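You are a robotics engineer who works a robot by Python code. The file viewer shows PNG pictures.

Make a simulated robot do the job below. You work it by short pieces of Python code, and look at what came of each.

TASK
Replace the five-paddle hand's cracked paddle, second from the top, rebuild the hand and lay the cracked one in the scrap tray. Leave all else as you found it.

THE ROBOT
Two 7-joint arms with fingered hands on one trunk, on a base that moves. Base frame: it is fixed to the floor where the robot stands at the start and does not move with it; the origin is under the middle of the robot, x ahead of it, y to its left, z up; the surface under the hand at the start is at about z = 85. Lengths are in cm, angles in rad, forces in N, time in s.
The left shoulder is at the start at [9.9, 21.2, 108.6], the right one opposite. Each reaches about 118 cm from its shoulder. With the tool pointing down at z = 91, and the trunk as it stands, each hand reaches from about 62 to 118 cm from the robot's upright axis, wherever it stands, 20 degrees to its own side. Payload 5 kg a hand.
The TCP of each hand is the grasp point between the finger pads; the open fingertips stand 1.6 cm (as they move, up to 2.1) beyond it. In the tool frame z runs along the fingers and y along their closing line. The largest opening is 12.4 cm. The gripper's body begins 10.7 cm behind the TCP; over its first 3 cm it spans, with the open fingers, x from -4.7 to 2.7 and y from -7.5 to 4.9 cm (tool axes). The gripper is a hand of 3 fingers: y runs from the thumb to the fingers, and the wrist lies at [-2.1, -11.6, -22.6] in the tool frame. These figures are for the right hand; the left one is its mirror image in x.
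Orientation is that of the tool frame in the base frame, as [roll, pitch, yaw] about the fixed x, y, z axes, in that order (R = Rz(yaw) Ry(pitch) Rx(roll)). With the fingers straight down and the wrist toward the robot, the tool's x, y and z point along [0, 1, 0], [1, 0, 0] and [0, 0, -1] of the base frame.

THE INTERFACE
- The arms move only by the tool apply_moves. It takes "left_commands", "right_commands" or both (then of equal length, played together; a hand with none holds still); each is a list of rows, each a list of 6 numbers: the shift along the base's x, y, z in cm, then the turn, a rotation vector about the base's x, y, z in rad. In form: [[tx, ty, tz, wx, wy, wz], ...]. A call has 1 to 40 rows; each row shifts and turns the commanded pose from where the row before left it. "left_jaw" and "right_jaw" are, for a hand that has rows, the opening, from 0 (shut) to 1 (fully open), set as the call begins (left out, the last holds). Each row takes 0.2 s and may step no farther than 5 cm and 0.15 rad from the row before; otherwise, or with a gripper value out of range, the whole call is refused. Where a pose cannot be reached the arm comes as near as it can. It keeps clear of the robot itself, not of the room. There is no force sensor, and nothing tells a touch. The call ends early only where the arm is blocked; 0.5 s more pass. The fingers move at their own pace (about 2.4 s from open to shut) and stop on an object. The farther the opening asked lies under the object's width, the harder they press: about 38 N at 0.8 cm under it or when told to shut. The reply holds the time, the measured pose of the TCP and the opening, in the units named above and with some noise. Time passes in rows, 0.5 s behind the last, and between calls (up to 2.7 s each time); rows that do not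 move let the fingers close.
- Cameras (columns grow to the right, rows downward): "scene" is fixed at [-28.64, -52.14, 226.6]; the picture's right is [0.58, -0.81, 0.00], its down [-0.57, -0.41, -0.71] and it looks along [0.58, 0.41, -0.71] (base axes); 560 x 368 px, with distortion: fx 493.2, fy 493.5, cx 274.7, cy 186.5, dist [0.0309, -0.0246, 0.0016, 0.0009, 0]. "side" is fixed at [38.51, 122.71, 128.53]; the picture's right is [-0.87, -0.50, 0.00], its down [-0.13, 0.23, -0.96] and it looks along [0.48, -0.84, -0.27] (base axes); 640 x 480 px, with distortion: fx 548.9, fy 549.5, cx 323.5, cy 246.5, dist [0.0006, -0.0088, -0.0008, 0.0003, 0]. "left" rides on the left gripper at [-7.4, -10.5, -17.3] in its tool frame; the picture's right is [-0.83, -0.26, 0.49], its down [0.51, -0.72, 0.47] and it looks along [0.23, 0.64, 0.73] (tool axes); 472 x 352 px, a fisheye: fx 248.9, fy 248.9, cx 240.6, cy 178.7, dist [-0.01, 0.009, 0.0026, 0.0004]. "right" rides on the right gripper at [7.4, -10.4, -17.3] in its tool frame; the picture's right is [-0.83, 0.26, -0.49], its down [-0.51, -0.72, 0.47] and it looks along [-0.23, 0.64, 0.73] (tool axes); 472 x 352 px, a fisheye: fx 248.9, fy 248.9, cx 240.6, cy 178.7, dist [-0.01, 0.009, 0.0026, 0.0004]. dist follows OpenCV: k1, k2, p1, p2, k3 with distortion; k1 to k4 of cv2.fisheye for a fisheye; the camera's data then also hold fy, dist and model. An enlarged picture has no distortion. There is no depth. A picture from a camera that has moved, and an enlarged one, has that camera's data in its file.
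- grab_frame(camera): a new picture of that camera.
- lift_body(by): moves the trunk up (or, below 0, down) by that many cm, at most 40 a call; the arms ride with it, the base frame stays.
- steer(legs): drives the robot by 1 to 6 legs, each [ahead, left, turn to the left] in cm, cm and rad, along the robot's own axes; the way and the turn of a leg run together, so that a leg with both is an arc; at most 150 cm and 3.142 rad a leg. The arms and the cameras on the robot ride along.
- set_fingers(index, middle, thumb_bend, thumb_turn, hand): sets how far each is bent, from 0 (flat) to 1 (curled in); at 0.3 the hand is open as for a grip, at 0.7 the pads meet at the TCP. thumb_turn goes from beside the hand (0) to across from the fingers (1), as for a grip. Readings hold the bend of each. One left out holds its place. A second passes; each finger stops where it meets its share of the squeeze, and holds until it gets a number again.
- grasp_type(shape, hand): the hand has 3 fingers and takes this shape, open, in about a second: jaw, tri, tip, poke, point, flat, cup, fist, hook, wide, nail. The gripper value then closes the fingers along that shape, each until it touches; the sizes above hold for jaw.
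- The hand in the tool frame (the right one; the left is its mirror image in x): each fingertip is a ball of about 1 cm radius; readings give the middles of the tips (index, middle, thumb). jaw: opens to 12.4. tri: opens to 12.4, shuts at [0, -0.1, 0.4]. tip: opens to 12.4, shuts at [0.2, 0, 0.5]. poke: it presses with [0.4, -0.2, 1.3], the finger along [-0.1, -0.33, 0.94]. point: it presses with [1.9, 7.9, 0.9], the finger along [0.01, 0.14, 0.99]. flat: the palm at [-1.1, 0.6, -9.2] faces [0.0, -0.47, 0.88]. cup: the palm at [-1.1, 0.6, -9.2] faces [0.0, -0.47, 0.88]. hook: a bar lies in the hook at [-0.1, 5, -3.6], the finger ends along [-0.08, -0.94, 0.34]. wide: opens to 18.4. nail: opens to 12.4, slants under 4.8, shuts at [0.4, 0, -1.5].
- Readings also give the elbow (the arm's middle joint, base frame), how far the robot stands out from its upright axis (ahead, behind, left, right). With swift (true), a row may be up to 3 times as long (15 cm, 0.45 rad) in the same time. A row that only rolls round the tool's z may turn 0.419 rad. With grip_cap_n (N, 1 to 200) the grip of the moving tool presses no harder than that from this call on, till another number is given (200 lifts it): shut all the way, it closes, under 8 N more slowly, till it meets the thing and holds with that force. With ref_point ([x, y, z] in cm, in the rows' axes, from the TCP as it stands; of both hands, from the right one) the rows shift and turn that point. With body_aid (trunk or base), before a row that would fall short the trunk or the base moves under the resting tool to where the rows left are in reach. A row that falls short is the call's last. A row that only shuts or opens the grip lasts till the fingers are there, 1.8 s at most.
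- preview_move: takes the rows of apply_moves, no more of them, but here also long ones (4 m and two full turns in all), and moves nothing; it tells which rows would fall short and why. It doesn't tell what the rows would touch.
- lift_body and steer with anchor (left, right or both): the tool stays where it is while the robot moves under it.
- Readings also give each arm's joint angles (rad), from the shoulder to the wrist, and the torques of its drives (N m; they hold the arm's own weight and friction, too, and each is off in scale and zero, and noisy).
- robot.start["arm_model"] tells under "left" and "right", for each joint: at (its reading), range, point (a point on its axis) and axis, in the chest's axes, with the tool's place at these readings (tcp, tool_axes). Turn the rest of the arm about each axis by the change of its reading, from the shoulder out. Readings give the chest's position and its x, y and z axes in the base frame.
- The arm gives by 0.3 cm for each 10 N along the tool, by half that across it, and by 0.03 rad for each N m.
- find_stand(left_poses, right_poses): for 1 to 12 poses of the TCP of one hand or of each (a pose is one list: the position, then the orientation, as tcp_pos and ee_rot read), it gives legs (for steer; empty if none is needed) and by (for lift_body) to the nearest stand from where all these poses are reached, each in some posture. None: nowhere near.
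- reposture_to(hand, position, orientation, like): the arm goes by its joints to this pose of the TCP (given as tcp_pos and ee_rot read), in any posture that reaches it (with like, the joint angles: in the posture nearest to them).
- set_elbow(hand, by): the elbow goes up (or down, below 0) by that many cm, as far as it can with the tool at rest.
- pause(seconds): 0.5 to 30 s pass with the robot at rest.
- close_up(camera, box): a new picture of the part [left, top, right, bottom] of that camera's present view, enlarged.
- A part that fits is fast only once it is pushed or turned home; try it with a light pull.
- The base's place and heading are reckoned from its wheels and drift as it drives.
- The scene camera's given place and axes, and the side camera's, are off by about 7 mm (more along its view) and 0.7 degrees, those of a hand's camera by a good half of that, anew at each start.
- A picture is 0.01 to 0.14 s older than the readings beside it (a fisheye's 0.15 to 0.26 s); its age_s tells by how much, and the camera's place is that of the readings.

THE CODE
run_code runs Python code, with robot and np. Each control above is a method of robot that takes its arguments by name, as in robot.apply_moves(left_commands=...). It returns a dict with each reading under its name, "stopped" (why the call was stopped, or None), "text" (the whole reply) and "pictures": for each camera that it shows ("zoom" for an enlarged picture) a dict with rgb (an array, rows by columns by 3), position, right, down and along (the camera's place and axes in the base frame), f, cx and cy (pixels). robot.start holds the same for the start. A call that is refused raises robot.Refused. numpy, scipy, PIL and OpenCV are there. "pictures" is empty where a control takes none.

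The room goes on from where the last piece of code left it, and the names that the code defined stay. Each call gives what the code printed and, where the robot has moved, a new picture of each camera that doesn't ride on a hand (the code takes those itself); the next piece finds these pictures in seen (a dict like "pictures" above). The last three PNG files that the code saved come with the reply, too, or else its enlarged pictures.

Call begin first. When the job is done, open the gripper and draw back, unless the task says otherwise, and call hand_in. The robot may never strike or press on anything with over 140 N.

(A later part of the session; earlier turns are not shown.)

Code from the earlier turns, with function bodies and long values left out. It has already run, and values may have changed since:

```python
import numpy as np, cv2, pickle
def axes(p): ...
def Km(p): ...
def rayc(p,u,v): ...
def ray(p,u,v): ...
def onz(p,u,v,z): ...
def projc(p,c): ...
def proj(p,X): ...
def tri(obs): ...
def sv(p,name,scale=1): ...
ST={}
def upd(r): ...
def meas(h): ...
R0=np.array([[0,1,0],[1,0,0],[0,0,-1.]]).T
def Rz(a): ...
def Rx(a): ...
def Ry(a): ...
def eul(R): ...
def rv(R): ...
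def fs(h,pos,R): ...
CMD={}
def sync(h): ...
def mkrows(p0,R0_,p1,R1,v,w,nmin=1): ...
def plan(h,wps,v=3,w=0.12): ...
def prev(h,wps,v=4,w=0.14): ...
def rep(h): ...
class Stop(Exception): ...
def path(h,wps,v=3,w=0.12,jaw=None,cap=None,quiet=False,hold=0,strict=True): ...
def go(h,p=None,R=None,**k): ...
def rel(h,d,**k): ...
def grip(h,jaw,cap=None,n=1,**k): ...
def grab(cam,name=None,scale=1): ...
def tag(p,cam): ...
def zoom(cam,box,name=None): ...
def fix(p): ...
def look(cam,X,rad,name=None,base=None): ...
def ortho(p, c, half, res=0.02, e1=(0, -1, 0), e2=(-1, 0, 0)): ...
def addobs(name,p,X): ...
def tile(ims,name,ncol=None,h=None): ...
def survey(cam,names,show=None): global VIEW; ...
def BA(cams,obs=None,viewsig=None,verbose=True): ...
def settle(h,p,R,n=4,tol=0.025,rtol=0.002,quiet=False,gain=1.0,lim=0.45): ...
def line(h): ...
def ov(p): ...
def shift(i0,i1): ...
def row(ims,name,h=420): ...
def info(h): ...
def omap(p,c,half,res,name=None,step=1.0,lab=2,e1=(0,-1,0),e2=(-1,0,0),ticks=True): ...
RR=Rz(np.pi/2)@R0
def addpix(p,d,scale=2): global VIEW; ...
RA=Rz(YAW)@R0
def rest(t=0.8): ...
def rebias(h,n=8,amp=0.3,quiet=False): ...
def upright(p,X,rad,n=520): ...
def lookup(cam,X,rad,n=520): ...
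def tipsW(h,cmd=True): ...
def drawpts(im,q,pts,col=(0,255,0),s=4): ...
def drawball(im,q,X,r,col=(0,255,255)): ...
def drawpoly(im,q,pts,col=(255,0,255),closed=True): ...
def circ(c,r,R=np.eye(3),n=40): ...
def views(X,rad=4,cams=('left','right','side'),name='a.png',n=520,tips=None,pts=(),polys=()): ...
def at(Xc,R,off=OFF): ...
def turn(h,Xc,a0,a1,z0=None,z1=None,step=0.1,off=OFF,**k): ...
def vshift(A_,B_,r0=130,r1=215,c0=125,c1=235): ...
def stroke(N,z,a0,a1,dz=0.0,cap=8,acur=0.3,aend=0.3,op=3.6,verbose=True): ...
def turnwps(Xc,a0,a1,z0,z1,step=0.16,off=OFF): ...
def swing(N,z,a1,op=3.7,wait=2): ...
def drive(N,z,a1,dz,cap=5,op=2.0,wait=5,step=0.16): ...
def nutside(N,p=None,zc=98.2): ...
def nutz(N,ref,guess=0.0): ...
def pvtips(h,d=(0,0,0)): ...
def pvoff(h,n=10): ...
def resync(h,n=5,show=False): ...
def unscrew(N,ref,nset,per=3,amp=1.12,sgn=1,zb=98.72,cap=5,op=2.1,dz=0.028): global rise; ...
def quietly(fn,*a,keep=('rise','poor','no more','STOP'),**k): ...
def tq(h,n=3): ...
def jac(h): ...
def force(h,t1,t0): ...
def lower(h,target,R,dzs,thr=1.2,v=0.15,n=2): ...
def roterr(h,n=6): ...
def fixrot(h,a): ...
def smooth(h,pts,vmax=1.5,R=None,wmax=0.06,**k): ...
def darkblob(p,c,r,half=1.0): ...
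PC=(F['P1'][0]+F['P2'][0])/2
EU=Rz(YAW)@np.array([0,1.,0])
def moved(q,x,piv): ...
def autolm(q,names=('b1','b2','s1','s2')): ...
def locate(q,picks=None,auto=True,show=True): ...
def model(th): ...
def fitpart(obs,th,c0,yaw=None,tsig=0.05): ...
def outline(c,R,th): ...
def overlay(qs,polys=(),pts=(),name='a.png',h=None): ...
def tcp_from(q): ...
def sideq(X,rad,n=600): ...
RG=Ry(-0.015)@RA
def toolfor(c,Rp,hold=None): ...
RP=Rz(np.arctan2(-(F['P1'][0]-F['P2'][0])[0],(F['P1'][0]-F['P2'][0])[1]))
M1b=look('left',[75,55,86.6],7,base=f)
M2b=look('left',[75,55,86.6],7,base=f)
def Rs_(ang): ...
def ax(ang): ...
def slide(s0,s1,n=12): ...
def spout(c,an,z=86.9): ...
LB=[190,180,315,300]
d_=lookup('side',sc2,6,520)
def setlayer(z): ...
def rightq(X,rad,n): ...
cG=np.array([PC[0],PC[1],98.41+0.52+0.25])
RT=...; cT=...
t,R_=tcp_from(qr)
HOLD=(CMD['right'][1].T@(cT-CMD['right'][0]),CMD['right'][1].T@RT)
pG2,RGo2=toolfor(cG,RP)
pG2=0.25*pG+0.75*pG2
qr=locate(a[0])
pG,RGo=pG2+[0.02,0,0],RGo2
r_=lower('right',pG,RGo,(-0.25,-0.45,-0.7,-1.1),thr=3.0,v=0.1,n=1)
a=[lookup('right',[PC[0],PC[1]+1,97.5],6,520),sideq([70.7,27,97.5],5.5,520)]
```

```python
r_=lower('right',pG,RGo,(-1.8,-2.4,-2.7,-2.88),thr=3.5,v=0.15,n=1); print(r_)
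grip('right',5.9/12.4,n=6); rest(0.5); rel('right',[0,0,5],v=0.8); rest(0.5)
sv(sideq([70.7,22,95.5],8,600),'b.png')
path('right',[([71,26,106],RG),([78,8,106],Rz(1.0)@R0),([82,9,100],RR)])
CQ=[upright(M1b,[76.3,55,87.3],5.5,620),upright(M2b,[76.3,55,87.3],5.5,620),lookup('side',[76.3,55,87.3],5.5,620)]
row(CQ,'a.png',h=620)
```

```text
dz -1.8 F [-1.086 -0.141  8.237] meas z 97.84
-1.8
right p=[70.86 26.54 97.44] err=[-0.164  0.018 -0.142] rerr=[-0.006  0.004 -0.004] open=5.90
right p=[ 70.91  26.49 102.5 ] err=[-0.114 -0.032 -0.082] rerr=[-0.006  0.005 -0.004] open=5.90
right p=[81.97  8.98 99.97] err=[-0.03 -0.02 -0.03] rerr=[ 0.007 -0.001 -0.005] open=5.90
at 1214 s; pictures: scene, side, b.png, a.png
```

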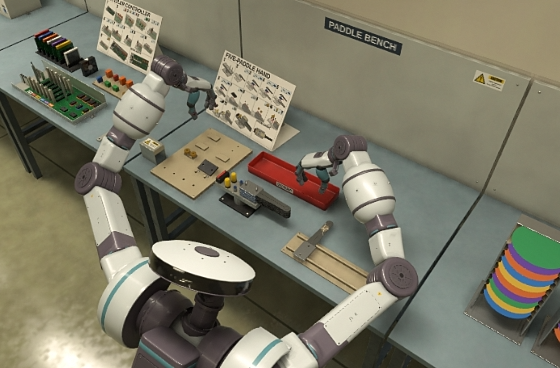

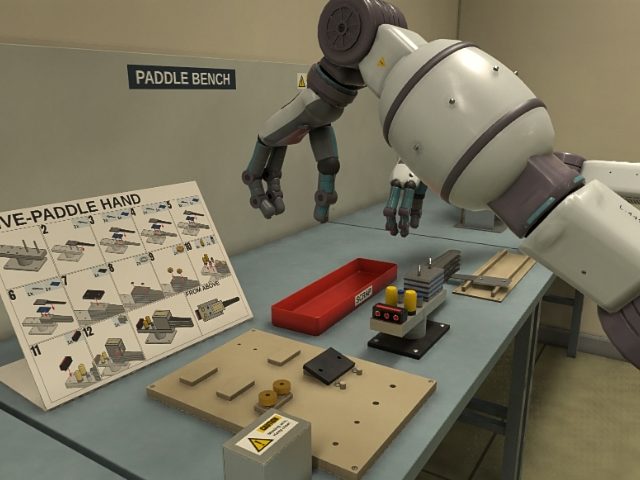

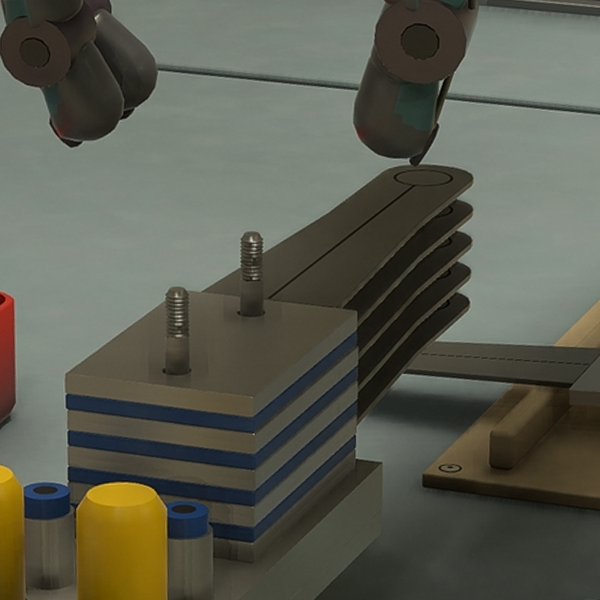

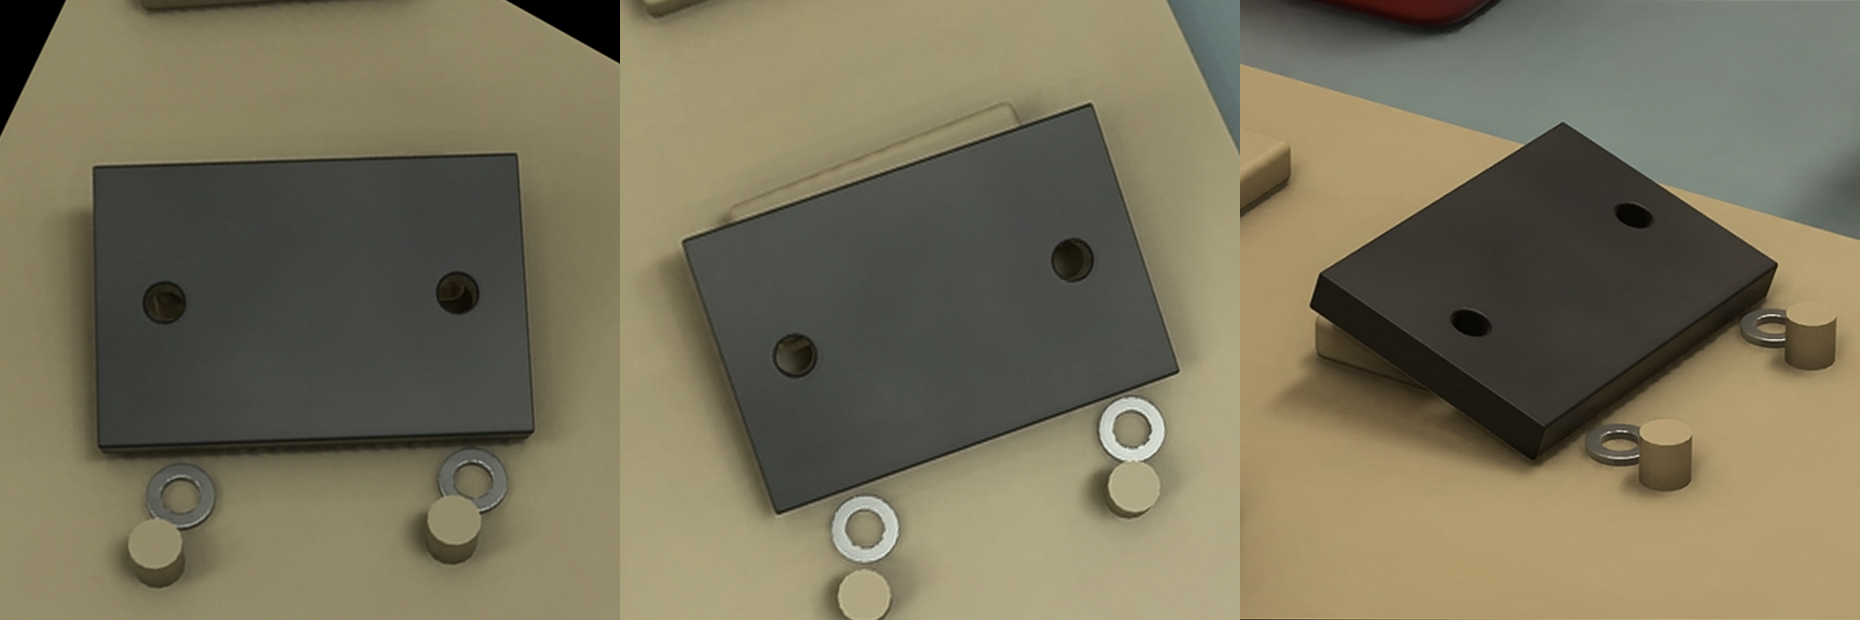

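```python
cC_,RC_=fitpart([(CQ[0],dict(A=(93,167),B=(517,154),C=(534,430),D=(98,446),H1=(164,302),H2=(457,292))),(CQ[1],dict(A=(62,241),B=(471,103),C=(559,372),D=(158,514),H1=(175,355),H2=(452,260))),(CQ[2],dict(A=(80,274),a=(70,305),B=(323,122),C=(538,264),D=(304,427),d=(294,461),H1=(231,322),H2=(393,215)))],0.72,[76.3,55,88],tsig=0.5)
M=model(0.72)
for k in 'ABCDabcd': print(k,cC_+RC_@np.array(M[k]))
print('w1',tri([(CQ[0],181,494),(CQ[1],245,528),(CQ[2],381,439)])); print('w2',tri([(CQ[0],473,479),(CQ[1],512,429),(CQ[2],535,323)]))
print('peg1',tri([(CQ[0],155,543),(CQ[1],244,594),(CQ[2],425,433)])); print('peg2',tri([(CQ[0],454,519),(CQ[1],513,486),(CQ[2],571,314)]))
```

```text
part centre [76.136 55.006 88.141] rot (mrad) [  -7.105 -317.058  -43.205] resid [0.07 0.06 0.04 0.05 0.05 0.04 0.04 0.02 0.05 0.07 0.04 0.03 0.08 0.08 0.07 0.05 0.07 0.04 0.08 0.08]
   H1 underside [76.573 57.537 87.489] from post tip [  5.583  26.766 -10.928]
   H2 underside [76.147 52.456 87.424] from post tip [  5.366  26.778 -10.986]
A [78.779 58.508 88.957]
B [78.159 51.094 88.861]
C [73.492 51.505 87.325]
D [74.113 58.918 87.421]
a [79.004 58.498 88.272]
b [78.383 51.085 88.176]
c [73.716 51.495 86.64 ]
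d [74.337 58.909 86.736]
w1 (array([73.326, 57.618, 86.772]), array([0.04, 0.03, 0.07]))
w2 (array([72.966, 52.593, 86.768]), array([0.04, 0.03, 0.06]))
peg1 (array([72.214, 58.11 , 87.448]), array([0.05, 0.03, 0.07]))
peg2 (array([71.985, 53.138, 87.469]), array([0.04, 0.03, 0.06]))
at 1214 s; pictures: none, as the robot has not moved
```

```python
Rc=Rz(-0.04)@RG
go('left',[76.6,55.1,96],Rc,jaw=6.4/12.4); e=roterr('left',4); print(e); fixrot('left',e[0]); resync('left',10,True)
go('left',None,Rz(0.04)@Rc,quiet=True); go('left',[76.6,55.05,90],Rc,v=1); info('left')
print(lower('left',[76.6,55.05,88.33],Rc,(0.8,0.3,0.0),thr=1.2,n=1,v=0.2)); print(tipsW('left')); T0=tq('left',1)
X_=[76,55,87.5]; ims=[lookup('side',X_,6,460)]
for dx in (0.7,1.1,1.5):
    go('left',[76.6+dx,55.05-0.08*dx,88.33],Rc,v=0.1,quiet=True); print(dx,force('left',tq('left',1),T0)); ims.append(lookup('side',X_,6,460))
row(ims,'a.png',h=460)
```

```text
left p=[76.6  54.96 96.34] err=[ 0.   -0.14  0.34] rerr=[-0.001  0.007 -0.002] open=6.29
(array([ 0.002,  0.004, -0.001]), array([-0.097, -0.105,  0.277]), array([0.001, 0.001, 0.001]))
resync left [-0.086 -0.047  0.052]
left p=[76.65 55.06 90.03] err=[0.05 0.01 0.03] rerr=[-0.004  0.001  0.004] open=6.29
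left open 6.29 tips [[-0.86, 4.16, 0.53], [1.64, 4.23, 0.4], [-0.02, -4.13, 0.26]] tq [21.72, 16.94, 19.02, 4.04, -0.13, 1.37, -0.05]
dz 0.8 F [-0.29   0.181  0.143] meas z 89.26
dz 0.3 F [-0.272  0.242  0.045] meas z 88.73
dz 0.0 F [-0.027 -0.063 -0.19 ] meas z 88.37
None
[[80.683 53.852 87.862]
 [80.956 56.338 87.994]
 [72.487 55.368 88.008]]
0.7 [-0.139  0.368 -0.333]
1.1 [-1.606  0.321  1.441]
1.5 [-2.099  0.529  2.449]
at 1235 s; pictures: scene, side, a.png
```

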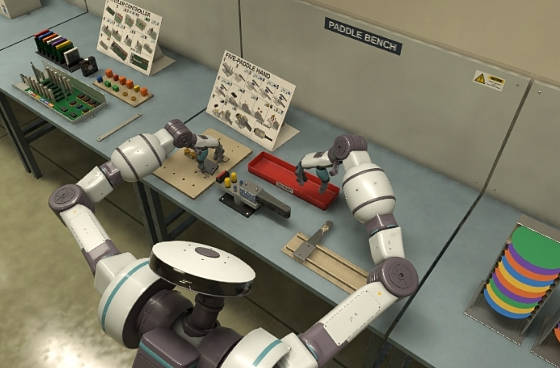

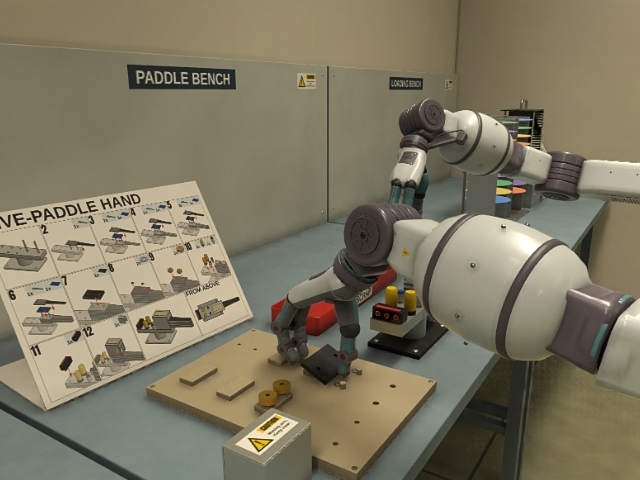

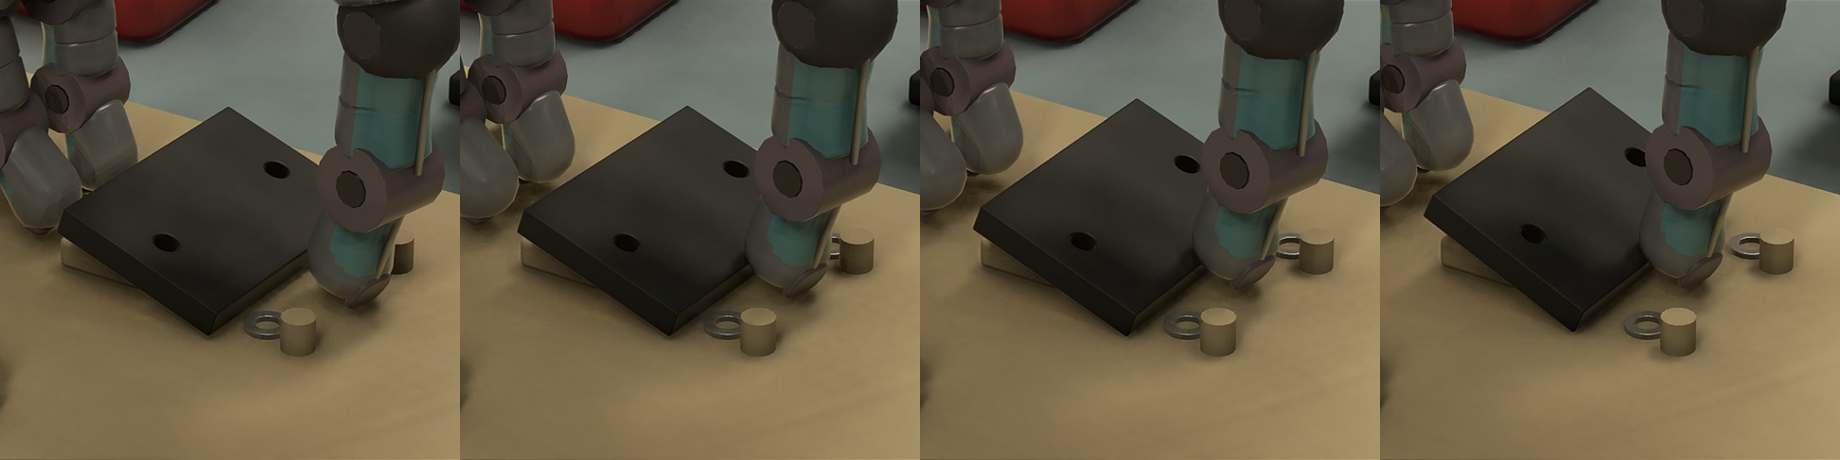

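```python
grip('left',5.5/12.4,cap=6,n=6); print(force('left',tq('left',1),T0)); ims=[lookup('side',X_,6,460)]
rel('left',[0,0,0.6],v=0.08); rest(0.5); ims.append(lookup('side',X_,6,460))
rel('left',[-0.4,0,0.6],v=0.1); rest(0.5); ims.append(lookup('side',X_,6,460))
rel('left',[0,0,3],v=0.5); rest(0.5); ims.append(lookup('side',X_,6,460))
row(ims,'a.png',h=460)
```

```text
left p=[78.2  54.89 88.44] err=[ 0.1  -0.04  0.11] rerr=[-0.003  0.005  0.003] open=5.59
[-1.092  0.459  0.95 ]
left p=[78.13 54.75 89.11] err=[ 0.03 -0.18  0.18] rerr=[-0.003  0.005  0.003] open=5.45
left p=[77.79 54.85 89.59] err=[ 0.09 -0.08  0.06] rerr=[-0.002 -0.     0.005] open=5.55
left p=[77.8  54.74 92.45] err=[ 0.1  -0.19 -0.08] rerr=[-0.001  0.004  0.003] open=5.58
at 1244 s; pictures: scene, side, a.png
```

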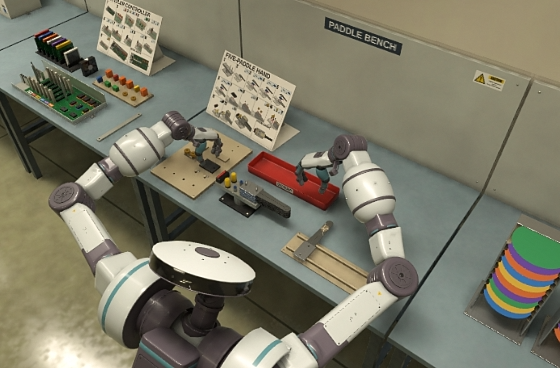

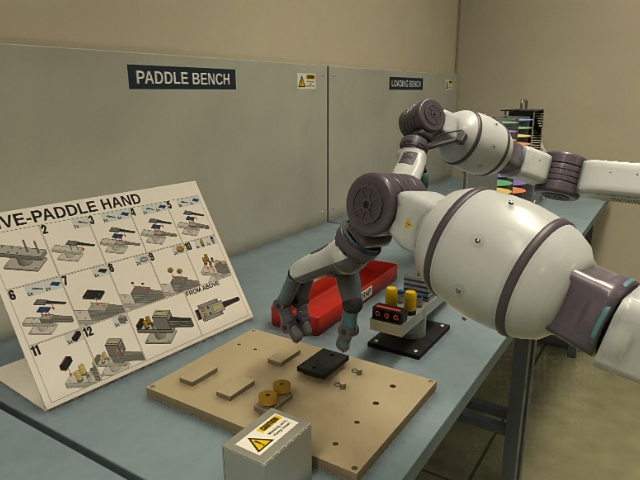

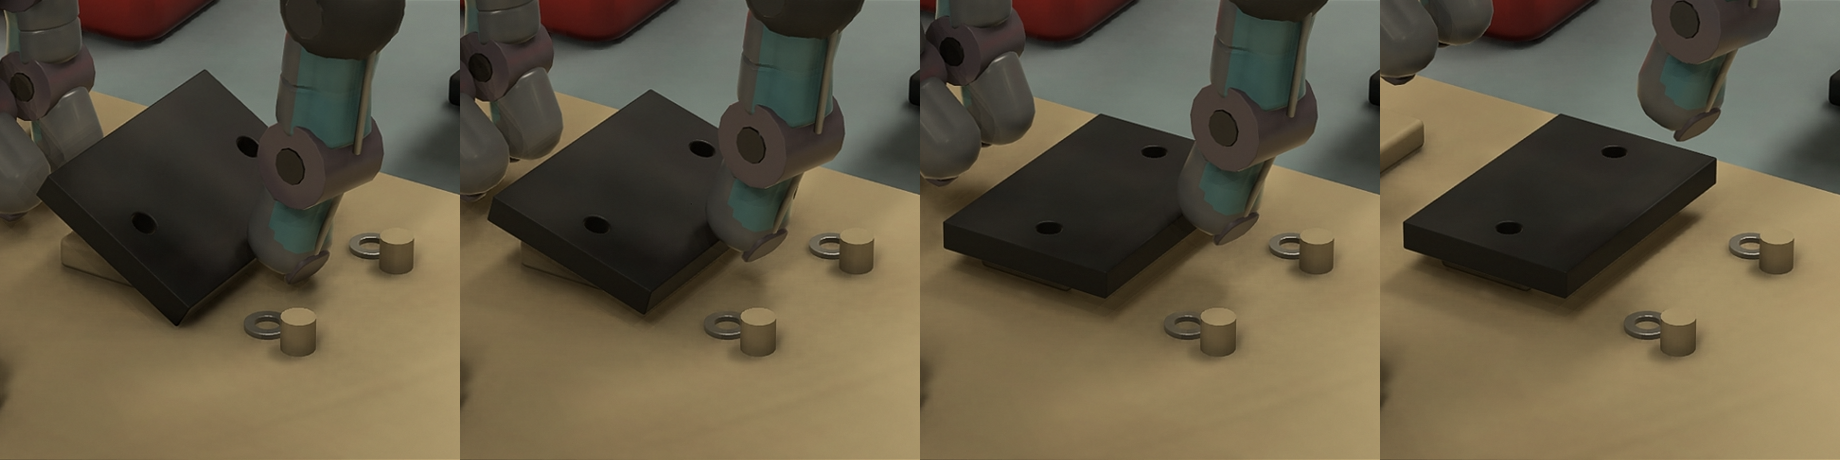

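```python
go('left',[78,61,95],RA); rest(0.6)
f=grab('left'); M4=look('left',[76.5,55,87.5],6.5,base=f)
a=omap(M4,[77,55,88.03],(5.5,5.5),0.016,lab=1); row([a,lookup('side',[77,55,87.5],5.5,688)],'a.png',h=688)
```

```text
left p=[78.03 60.94 94.98] err=[ 0.03 -0.06 -0.02] rerr=[-0.003  0.001 -0.002] open=5.58
at 1246 s; pictures: scene, side, a.png
```

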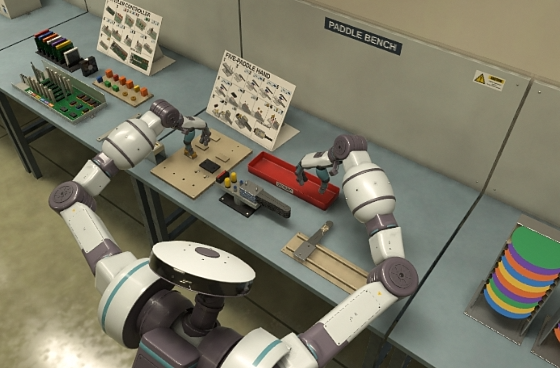

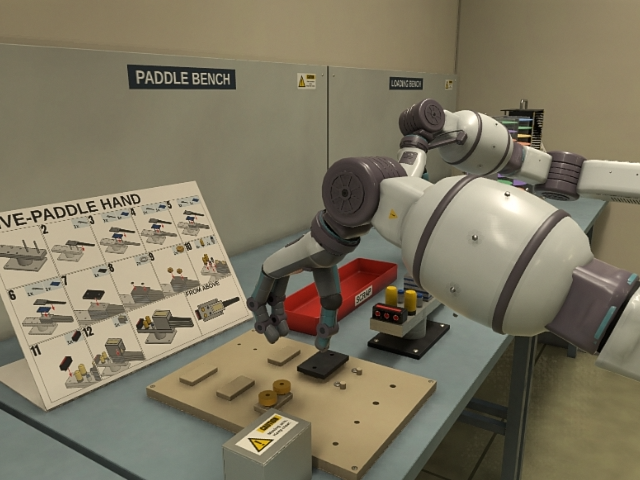

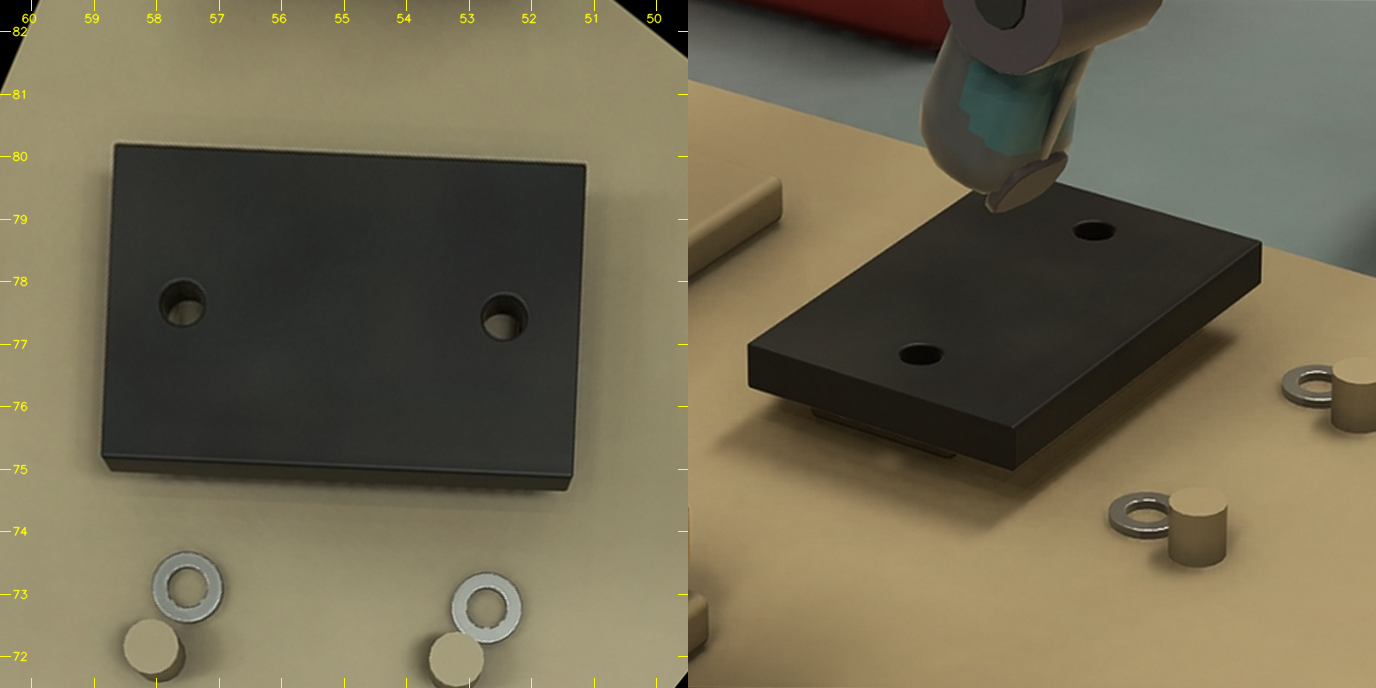

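```python
pC=np.array([77.58,54.85,88.22])
go('left',pC+[0,0,3],RG,jaw=5.8/12.4); resync('left',10,True)
print(lower('left',pC,RG,(1.0,0.3,0.0),thr=1.2,n=1,v=0.3))
grip('left',0,cap=8,n=8); info('left')
a=zoom('left',LB); rel('left',[0,0,1.0],v=0.15); rest(0.5); info('left'); b=zoom('left',LB); row([a,b],'c.png',h=360)
assert ST['left_opening']>4
pL=PC-0.15*EU+[0.12,0,0]; pL[2]=100.1
smooth('left',[pC+[0,0,12.5]],vmax=2); smooth('left',[pL+[0,0,0.5]],vmax=2.4); resync('left',5,True)
go('left',pL,RG,v=0.5); rest(0.6); info('left')
X_=[PC[0],PC[1],98]
a=[lookup('left',[PC[0],PC[1]-1,98],6.5,800),lookup('right',X_,5.5,800),sideq(X_,5.5,800)]
def bright(q,g=0.6): return (255*(q['rgb']/255.)**g).astype(np.uint8)
row([bright(q) for q in a[:2]],'a.png',h=800); sv(bright(a[2]),'b.png')
```

```text
left p=[77.57 54.72 91.07] err=[-0.01 -0.13 -0.15] rerr=[0.003 0.    0.001] open=5.80
resync left [ 0.083 -0.024 -0.007]
dz 1.0 F [ 0.337  0.111 -0.354] meas z 89.21
dz 0.3 F [ 0.351 -0.329 -0.663] meas z 88.55
dz 0.0 F [ 0.899 -0.278  0.298] meas z 88.21
None
left p=[77.53 54.69 88.19] err=[-0.05 -0.16 -0.03] rerr=[ 0.002 -0.002  0.   ] open=4.49
left open 4.49 tips [[-0.91, 3.14, 0.51], [1.54, 3.21, 0.54], [-0.05, -3.49, 0.31]] tq [21.66, 15.0, 18.41, 4.67, -0.24, 1.09, -0.06]
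left p=[77.46 54.85 89.15] err=[-0.12  0.   -0.07] rerr=[0. 0. 0.] open=4.51
left open 4.51 tips [[-0.91, 3.14, 0.51], [1.54, 3.21, 0.54], [-0.05, -3.49, 0.31]] tq [23.28, 14.03, 19.57, 4.34, -0.28, 1.39, -0.09]
left p=[ 77.64  54.56 100.66] err=[ 0.06 -0.29 -0.06] rerr=[ 0.    -0.002  0.   ] open=4.41
left p=[ 70.95  28.11 100.6 ] err=[-0.05   0.036  0.   ] rerr=[ 0.002 -0.002  0.   ] open=4.50
resync left [ 0.03  -0.016 -0.03 ]
left p=[ 70.99  28.02 100.12] err=[-0.01  -0.054  0.02 ] rerr=[0. 0. 0.] open=4.50
left open 4.5 tips [[-0.91, 3.14, 0.51], [1.5, 3.09, 0.41], [-0.03, -3.54, 0.37]] tq [26.05, 5.94, 16.77, 1.7, -0.97, 1.09, -0.09]
at 1264 s; pictures: scene, side, c.png, a.png, b.png
```

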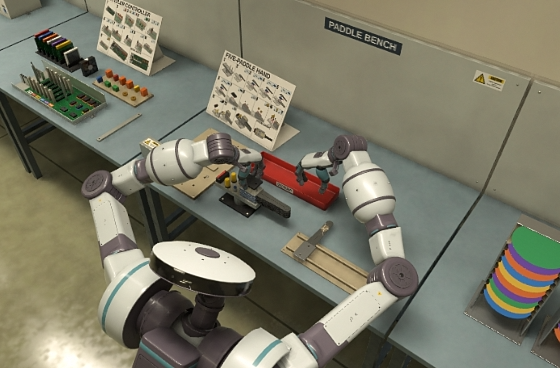

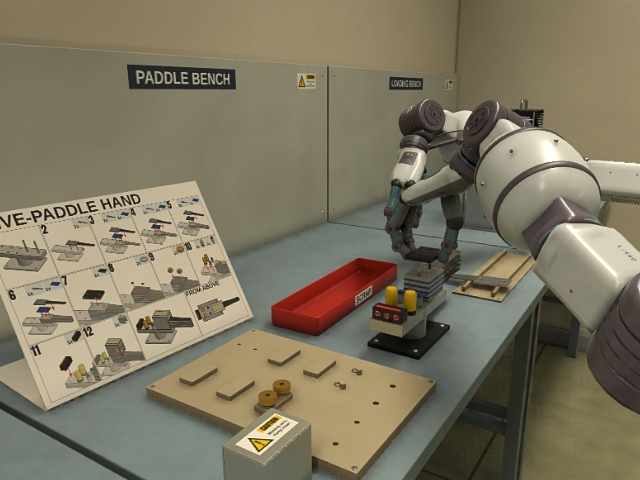

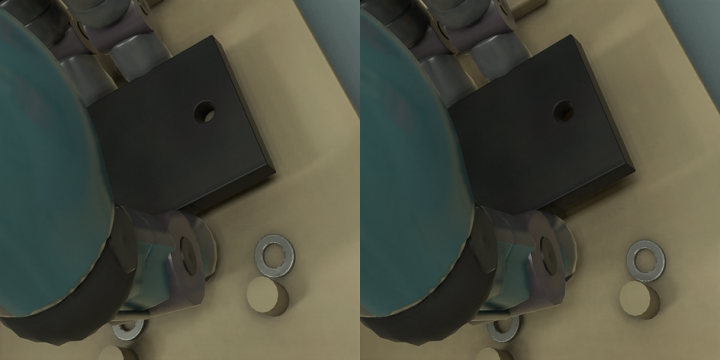

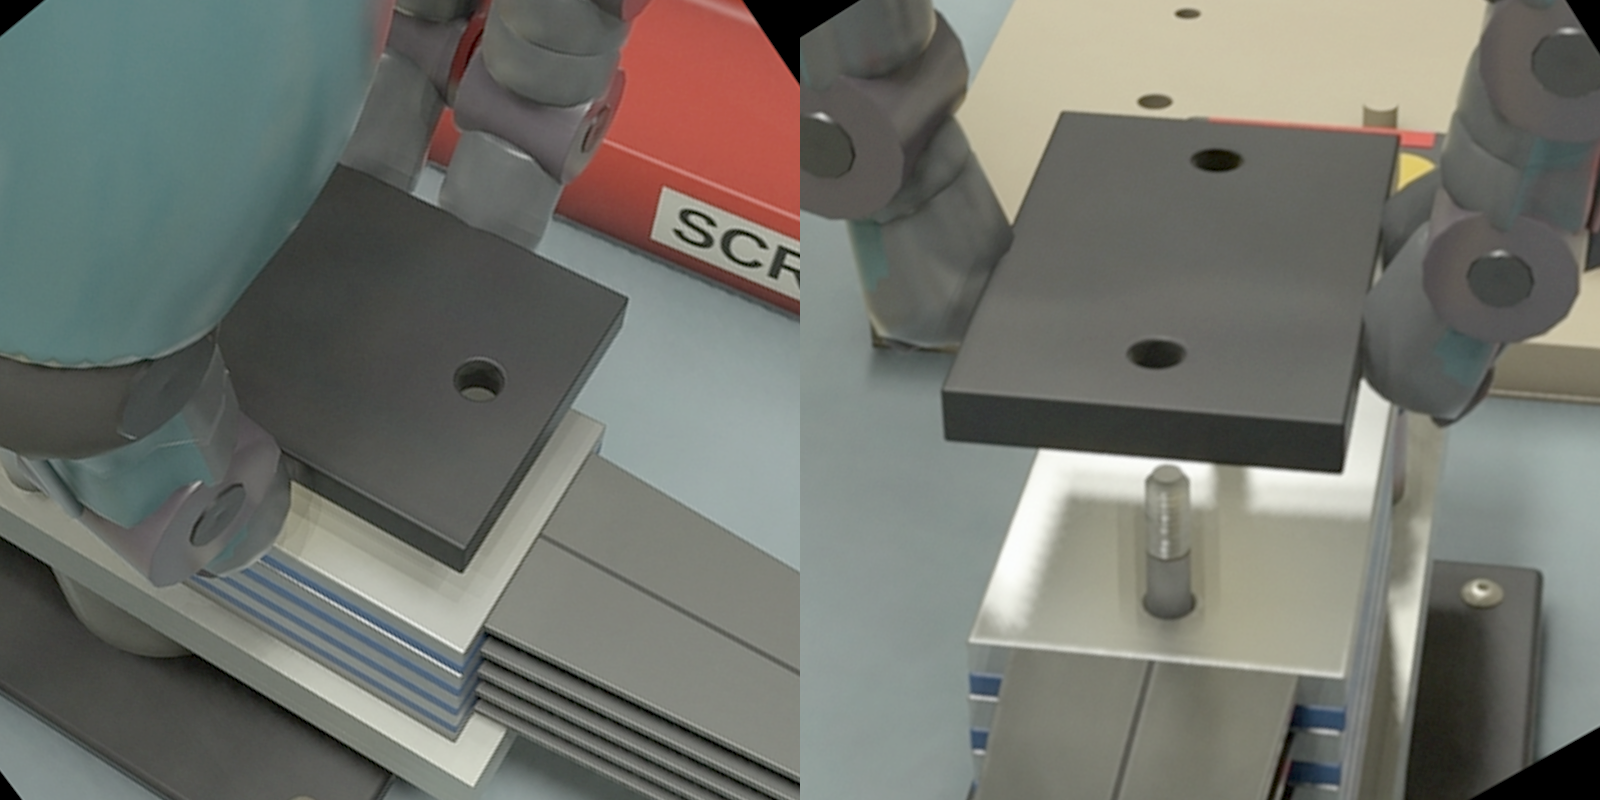

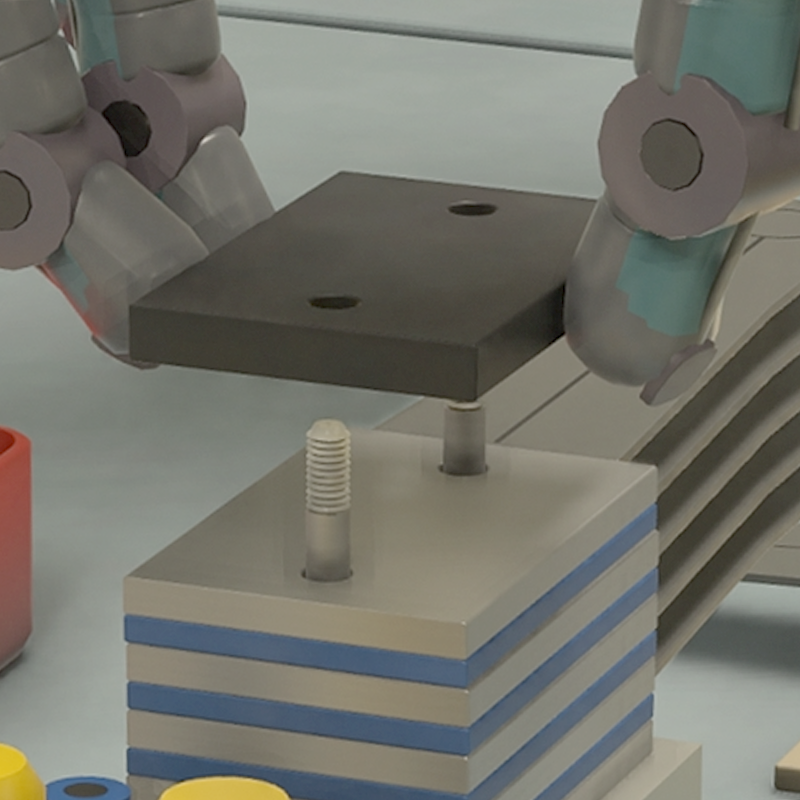

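```python
setlayer(96.27)
ql=locate(a[0],{'dC':(474,786),'botC':(455,740),'nB':(605,425),'nC':(466,655)},auto=False)
qr=locate(a[1],{'P2':(367,472),'nB':(544,677),'nC':(168,640),'h2':(369,603)},auto=False)
RFIX=qr['shift']
cT,RT=fitpart([(ql,{'B':(628,297),'C':(466,549),'c':(463,572),'H2':(479,379)}),
 (qr,{'D':(261,112),'A':(600,136),'B':(545,424),'b':(543,472),'C':(143,390),'c':(143,439),'H1':(417,160),'H2':(357,353)}),
 (a[2],{'A':(130,307),'a':(130,360),'D':(476,346),'d':(476,402),'B':(342,171),'H1':(334,302),'H2':(472,208)})],0.72,[PC[0],PC[1],100.1])
print(cT,RT)
HOLD=(CMD['left'][1].T@(cT-CMD['left'][0]),CMD['left'][1].T@RT)
cG=np.array([PC[0],PC[1],98.41+0.72+0.25]); pG,RGo=toolfor(cG,RP)
print(pG,RGo,CMD['left'])
```

```text
left camera shift [ 0.126  0.079 -0.053] [-2.263  2.202 -1.981] {'dC': [-0.01, -0.01], 'botC': [0.02, 0.02], 'nB': [0.0, 0.02], 'nC': [-0.01, -0.03]}
right camera shift [ 0.031 -0.072 -0.077] [-0.473  0.018  0.385] {'P2': [0.01, -0.01], 'nB': [-0.0, -0.0], 'nC': [-0.0, 0.0], 'h2': [-0.0, 0.01]}
part centre [ 70.76   28.332 100.125] rot (mrad) [ 6.4   -1.189 -0.202] resid [0.02 0.02 0.01 0.03 0.04 0.03 0.04 0.02 0.02 0.06 0.05 0.02 0.02 0.03 0.   0.05 0.05 0.02 0.02]
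   H1 underside [70.868 30.884 99.422] from post tip [-0.122  0.113  1.004]
   H2 underside [70.653 25.789 99.389] from post tip [-0.129  0.111  0.979]
[ 70.76   28.332 100.125] [[ 0.999  0.042 -0.001]
 [-0.042  0.999 -0.006]
 [ 0.001  0.006  1.   ]]
[71.126 27.967 99.356] [[ 0.041  0.999  0.014]
 [ 0.999 -0.041 -0.006]
 [-0.006  0.014 -1.   ]] (array([ 71.   ,  28.074, 100.1  ]), array([[ 0.042,  0.999,  0.015],
       [ 0.999, -0.042,  0.   ],
       [ 0.001,  0.015, -1.   ]]))
at 1264 s; pictures: none, as the robot has not moved
```

```python
go('left',pG,RGo,v=0.3,quiet=True); rest(0.6)
X_=[PC[0],PC[1],98.8]
a=[rightq(X_,5.5,800),sideq(X_,5.5,800)]
overlay(a,outline(cG,RP,0.72))
info('left')
```

```text
left open 4.5 tips [[-0.91, 3.14, 0.51], [1.5, 3.09, 0.41], [-0.03, -3.54, 0.37]] tq [25.53, 5.89, 17.21, 1.58, -1.06, 1.17, -0.05]
at 1266 s; pictures: scene, side, a.png
```

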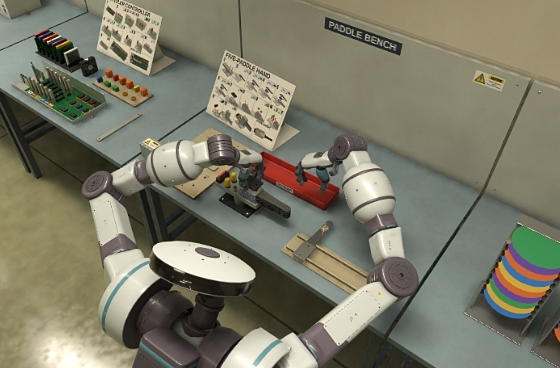

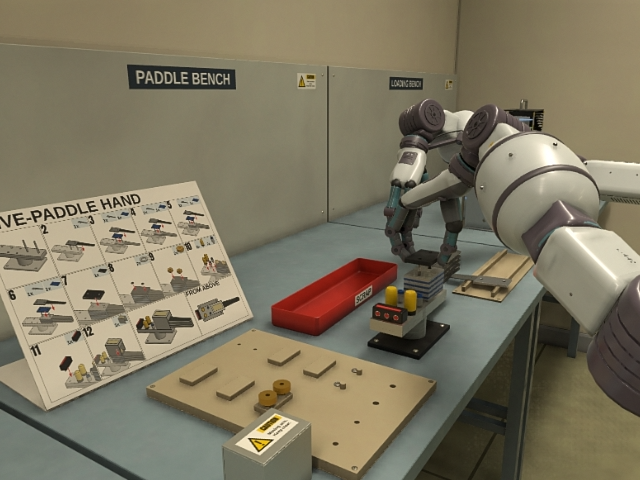

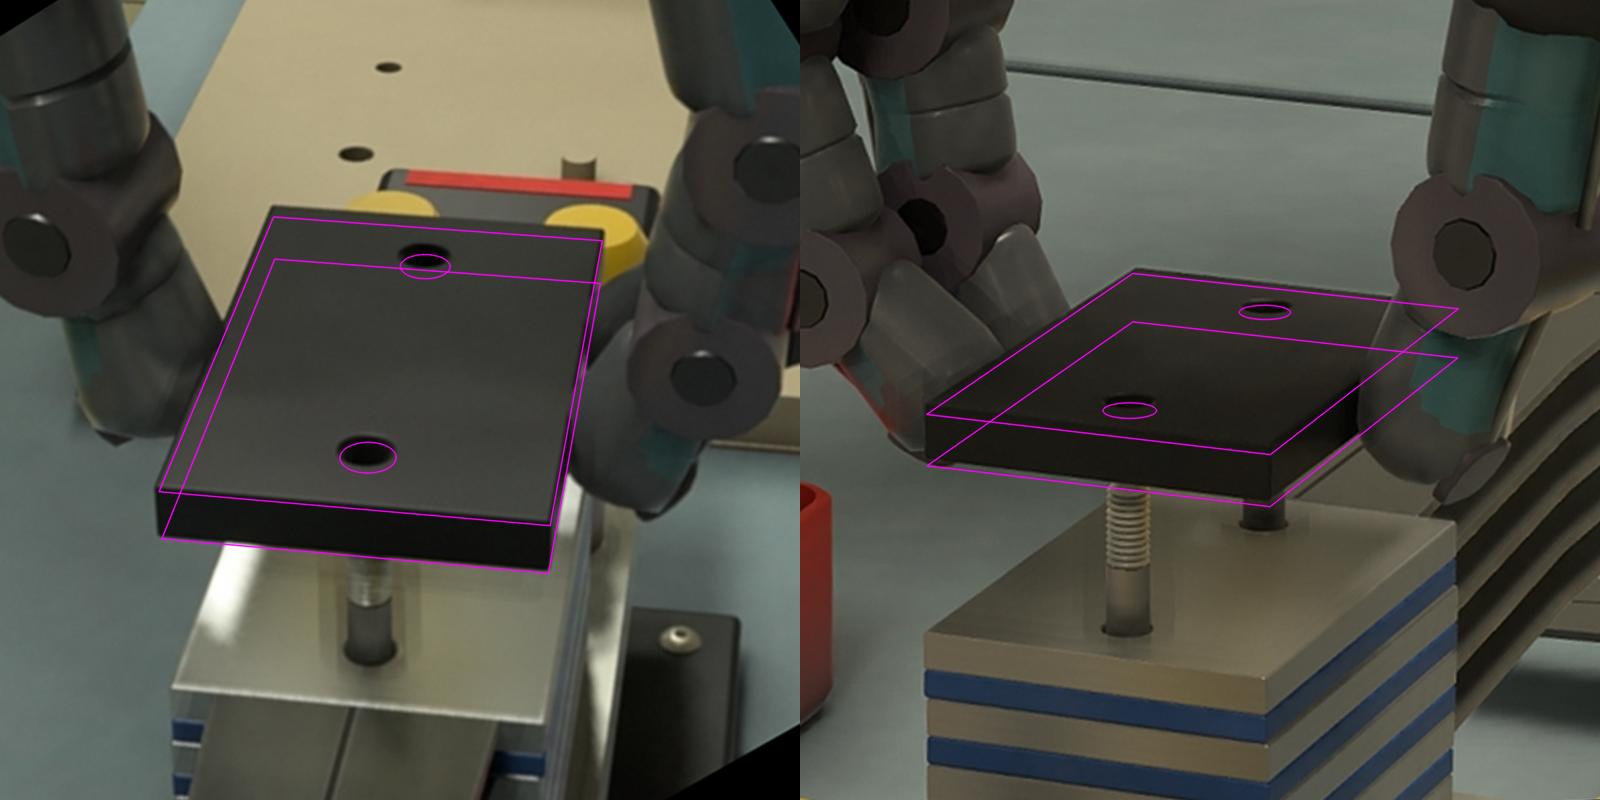

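```python
r_=lower('left',pG,RGo,(-0.25,-0.45,-0.7,-1.1),thr=2.2,v=0.1,n=1); print(r_)
rest(0.3)
d_=CMD['left'][0]-pG
X_=[PC[0],PC[1],98.3]
a=[rightq(X_,5.5,800),sideq(X_,5.5,800)]
overlay(a,outline(cG+d_,RP,0.72))
info('left')
```

```text
dz -0.25 F [ 0.303 -0.288 -0.264] meas z 98.98
dz -0.45 F [ 0.482 -0.109 -0.192] meas z 99.03
dz -0.7 F [ 0.768 -0.443 -0.823] meas z 98.68
dz -1.1 F [ 0.409  0.199 -0.012] meas z 98.36
None
Traceback (most recent call last):
  File "code115", line 2, in <module>
    rest(0.3)
    ~~~~^^^^^
Refused: 0.3 is not a number from 0.5 to 30
at 1272 s; pictures: scene, side
```

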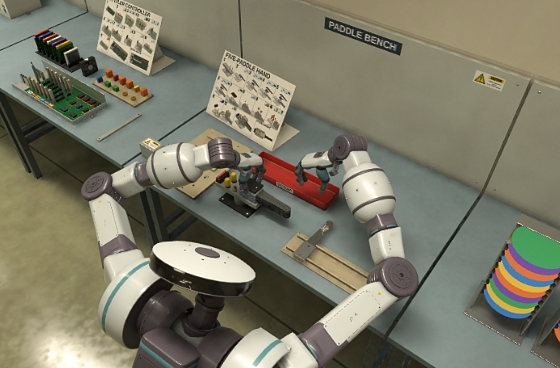

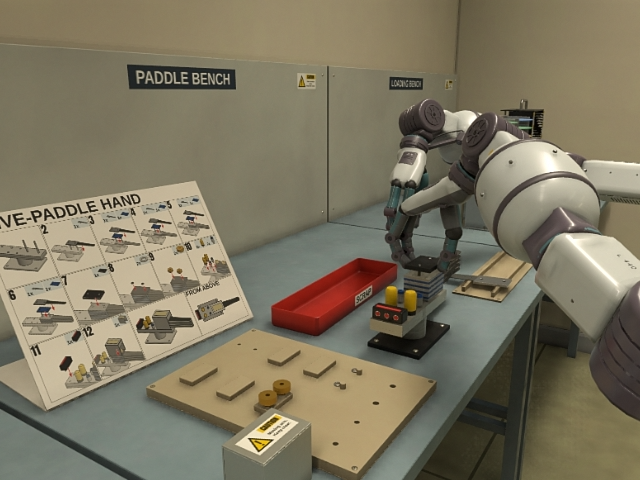

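```python
d_=CMD['left'][0]-pG
X_=[PC[0],PC[1],98.3]
a=[rightq(X_,5.5,800),sideq(X_,5.5,800)]
overlay(a,outline(cG+d_,RP,0.72))
info('left')
```

```text
left open 4.44 tips [[-0.91, 3.14, 0.51], [1.5, 3.09, 0.41], [-0.03, -3.54, 0.37]] tq [25.86, 5.94, 17.03, 2.12, -0.9, 1.13, -0.08]
at 1272 s; pictures: a.png
```

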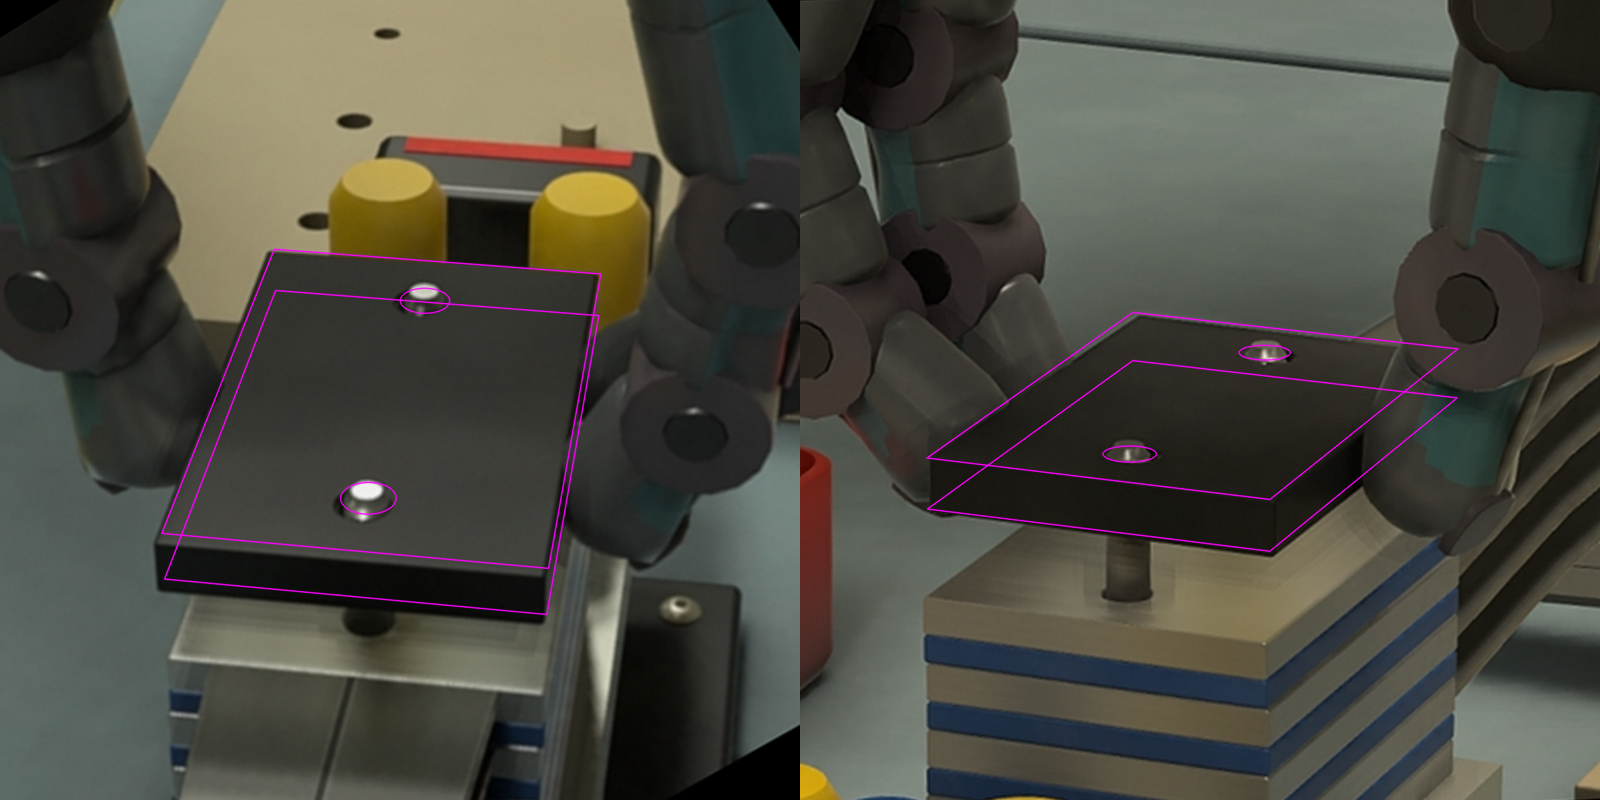

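```python
r_=lower('left',pG,RGo,(-1.6,-2.0,-2.25,-2.38),thr=2.5,v=0.15,n=1); print(r_)
d_=CMD['left'][0]-pG
X_=[PC[0],PC[1],97.3]
a=[rightq(X_,5.5,800),sideq(X_,5.5,800)]
overlay(a,outline(cG+d_,RP,0.72))
info('left')
```

```text
dz -1.6 F [ 0.517 -0.226  3.424] meas z 97.98
-1.6
left open 4.42 tips [[-0.91, 3.14, 0.51], [1.6, 3.2, 0.55], [-0.03, -3.54, 0.37]] tq [24.01, 5.7, 15.24, 2.08, -0.56, 0.69, -0.1]
at 1274 s; pictures: scene, side, a.png
```

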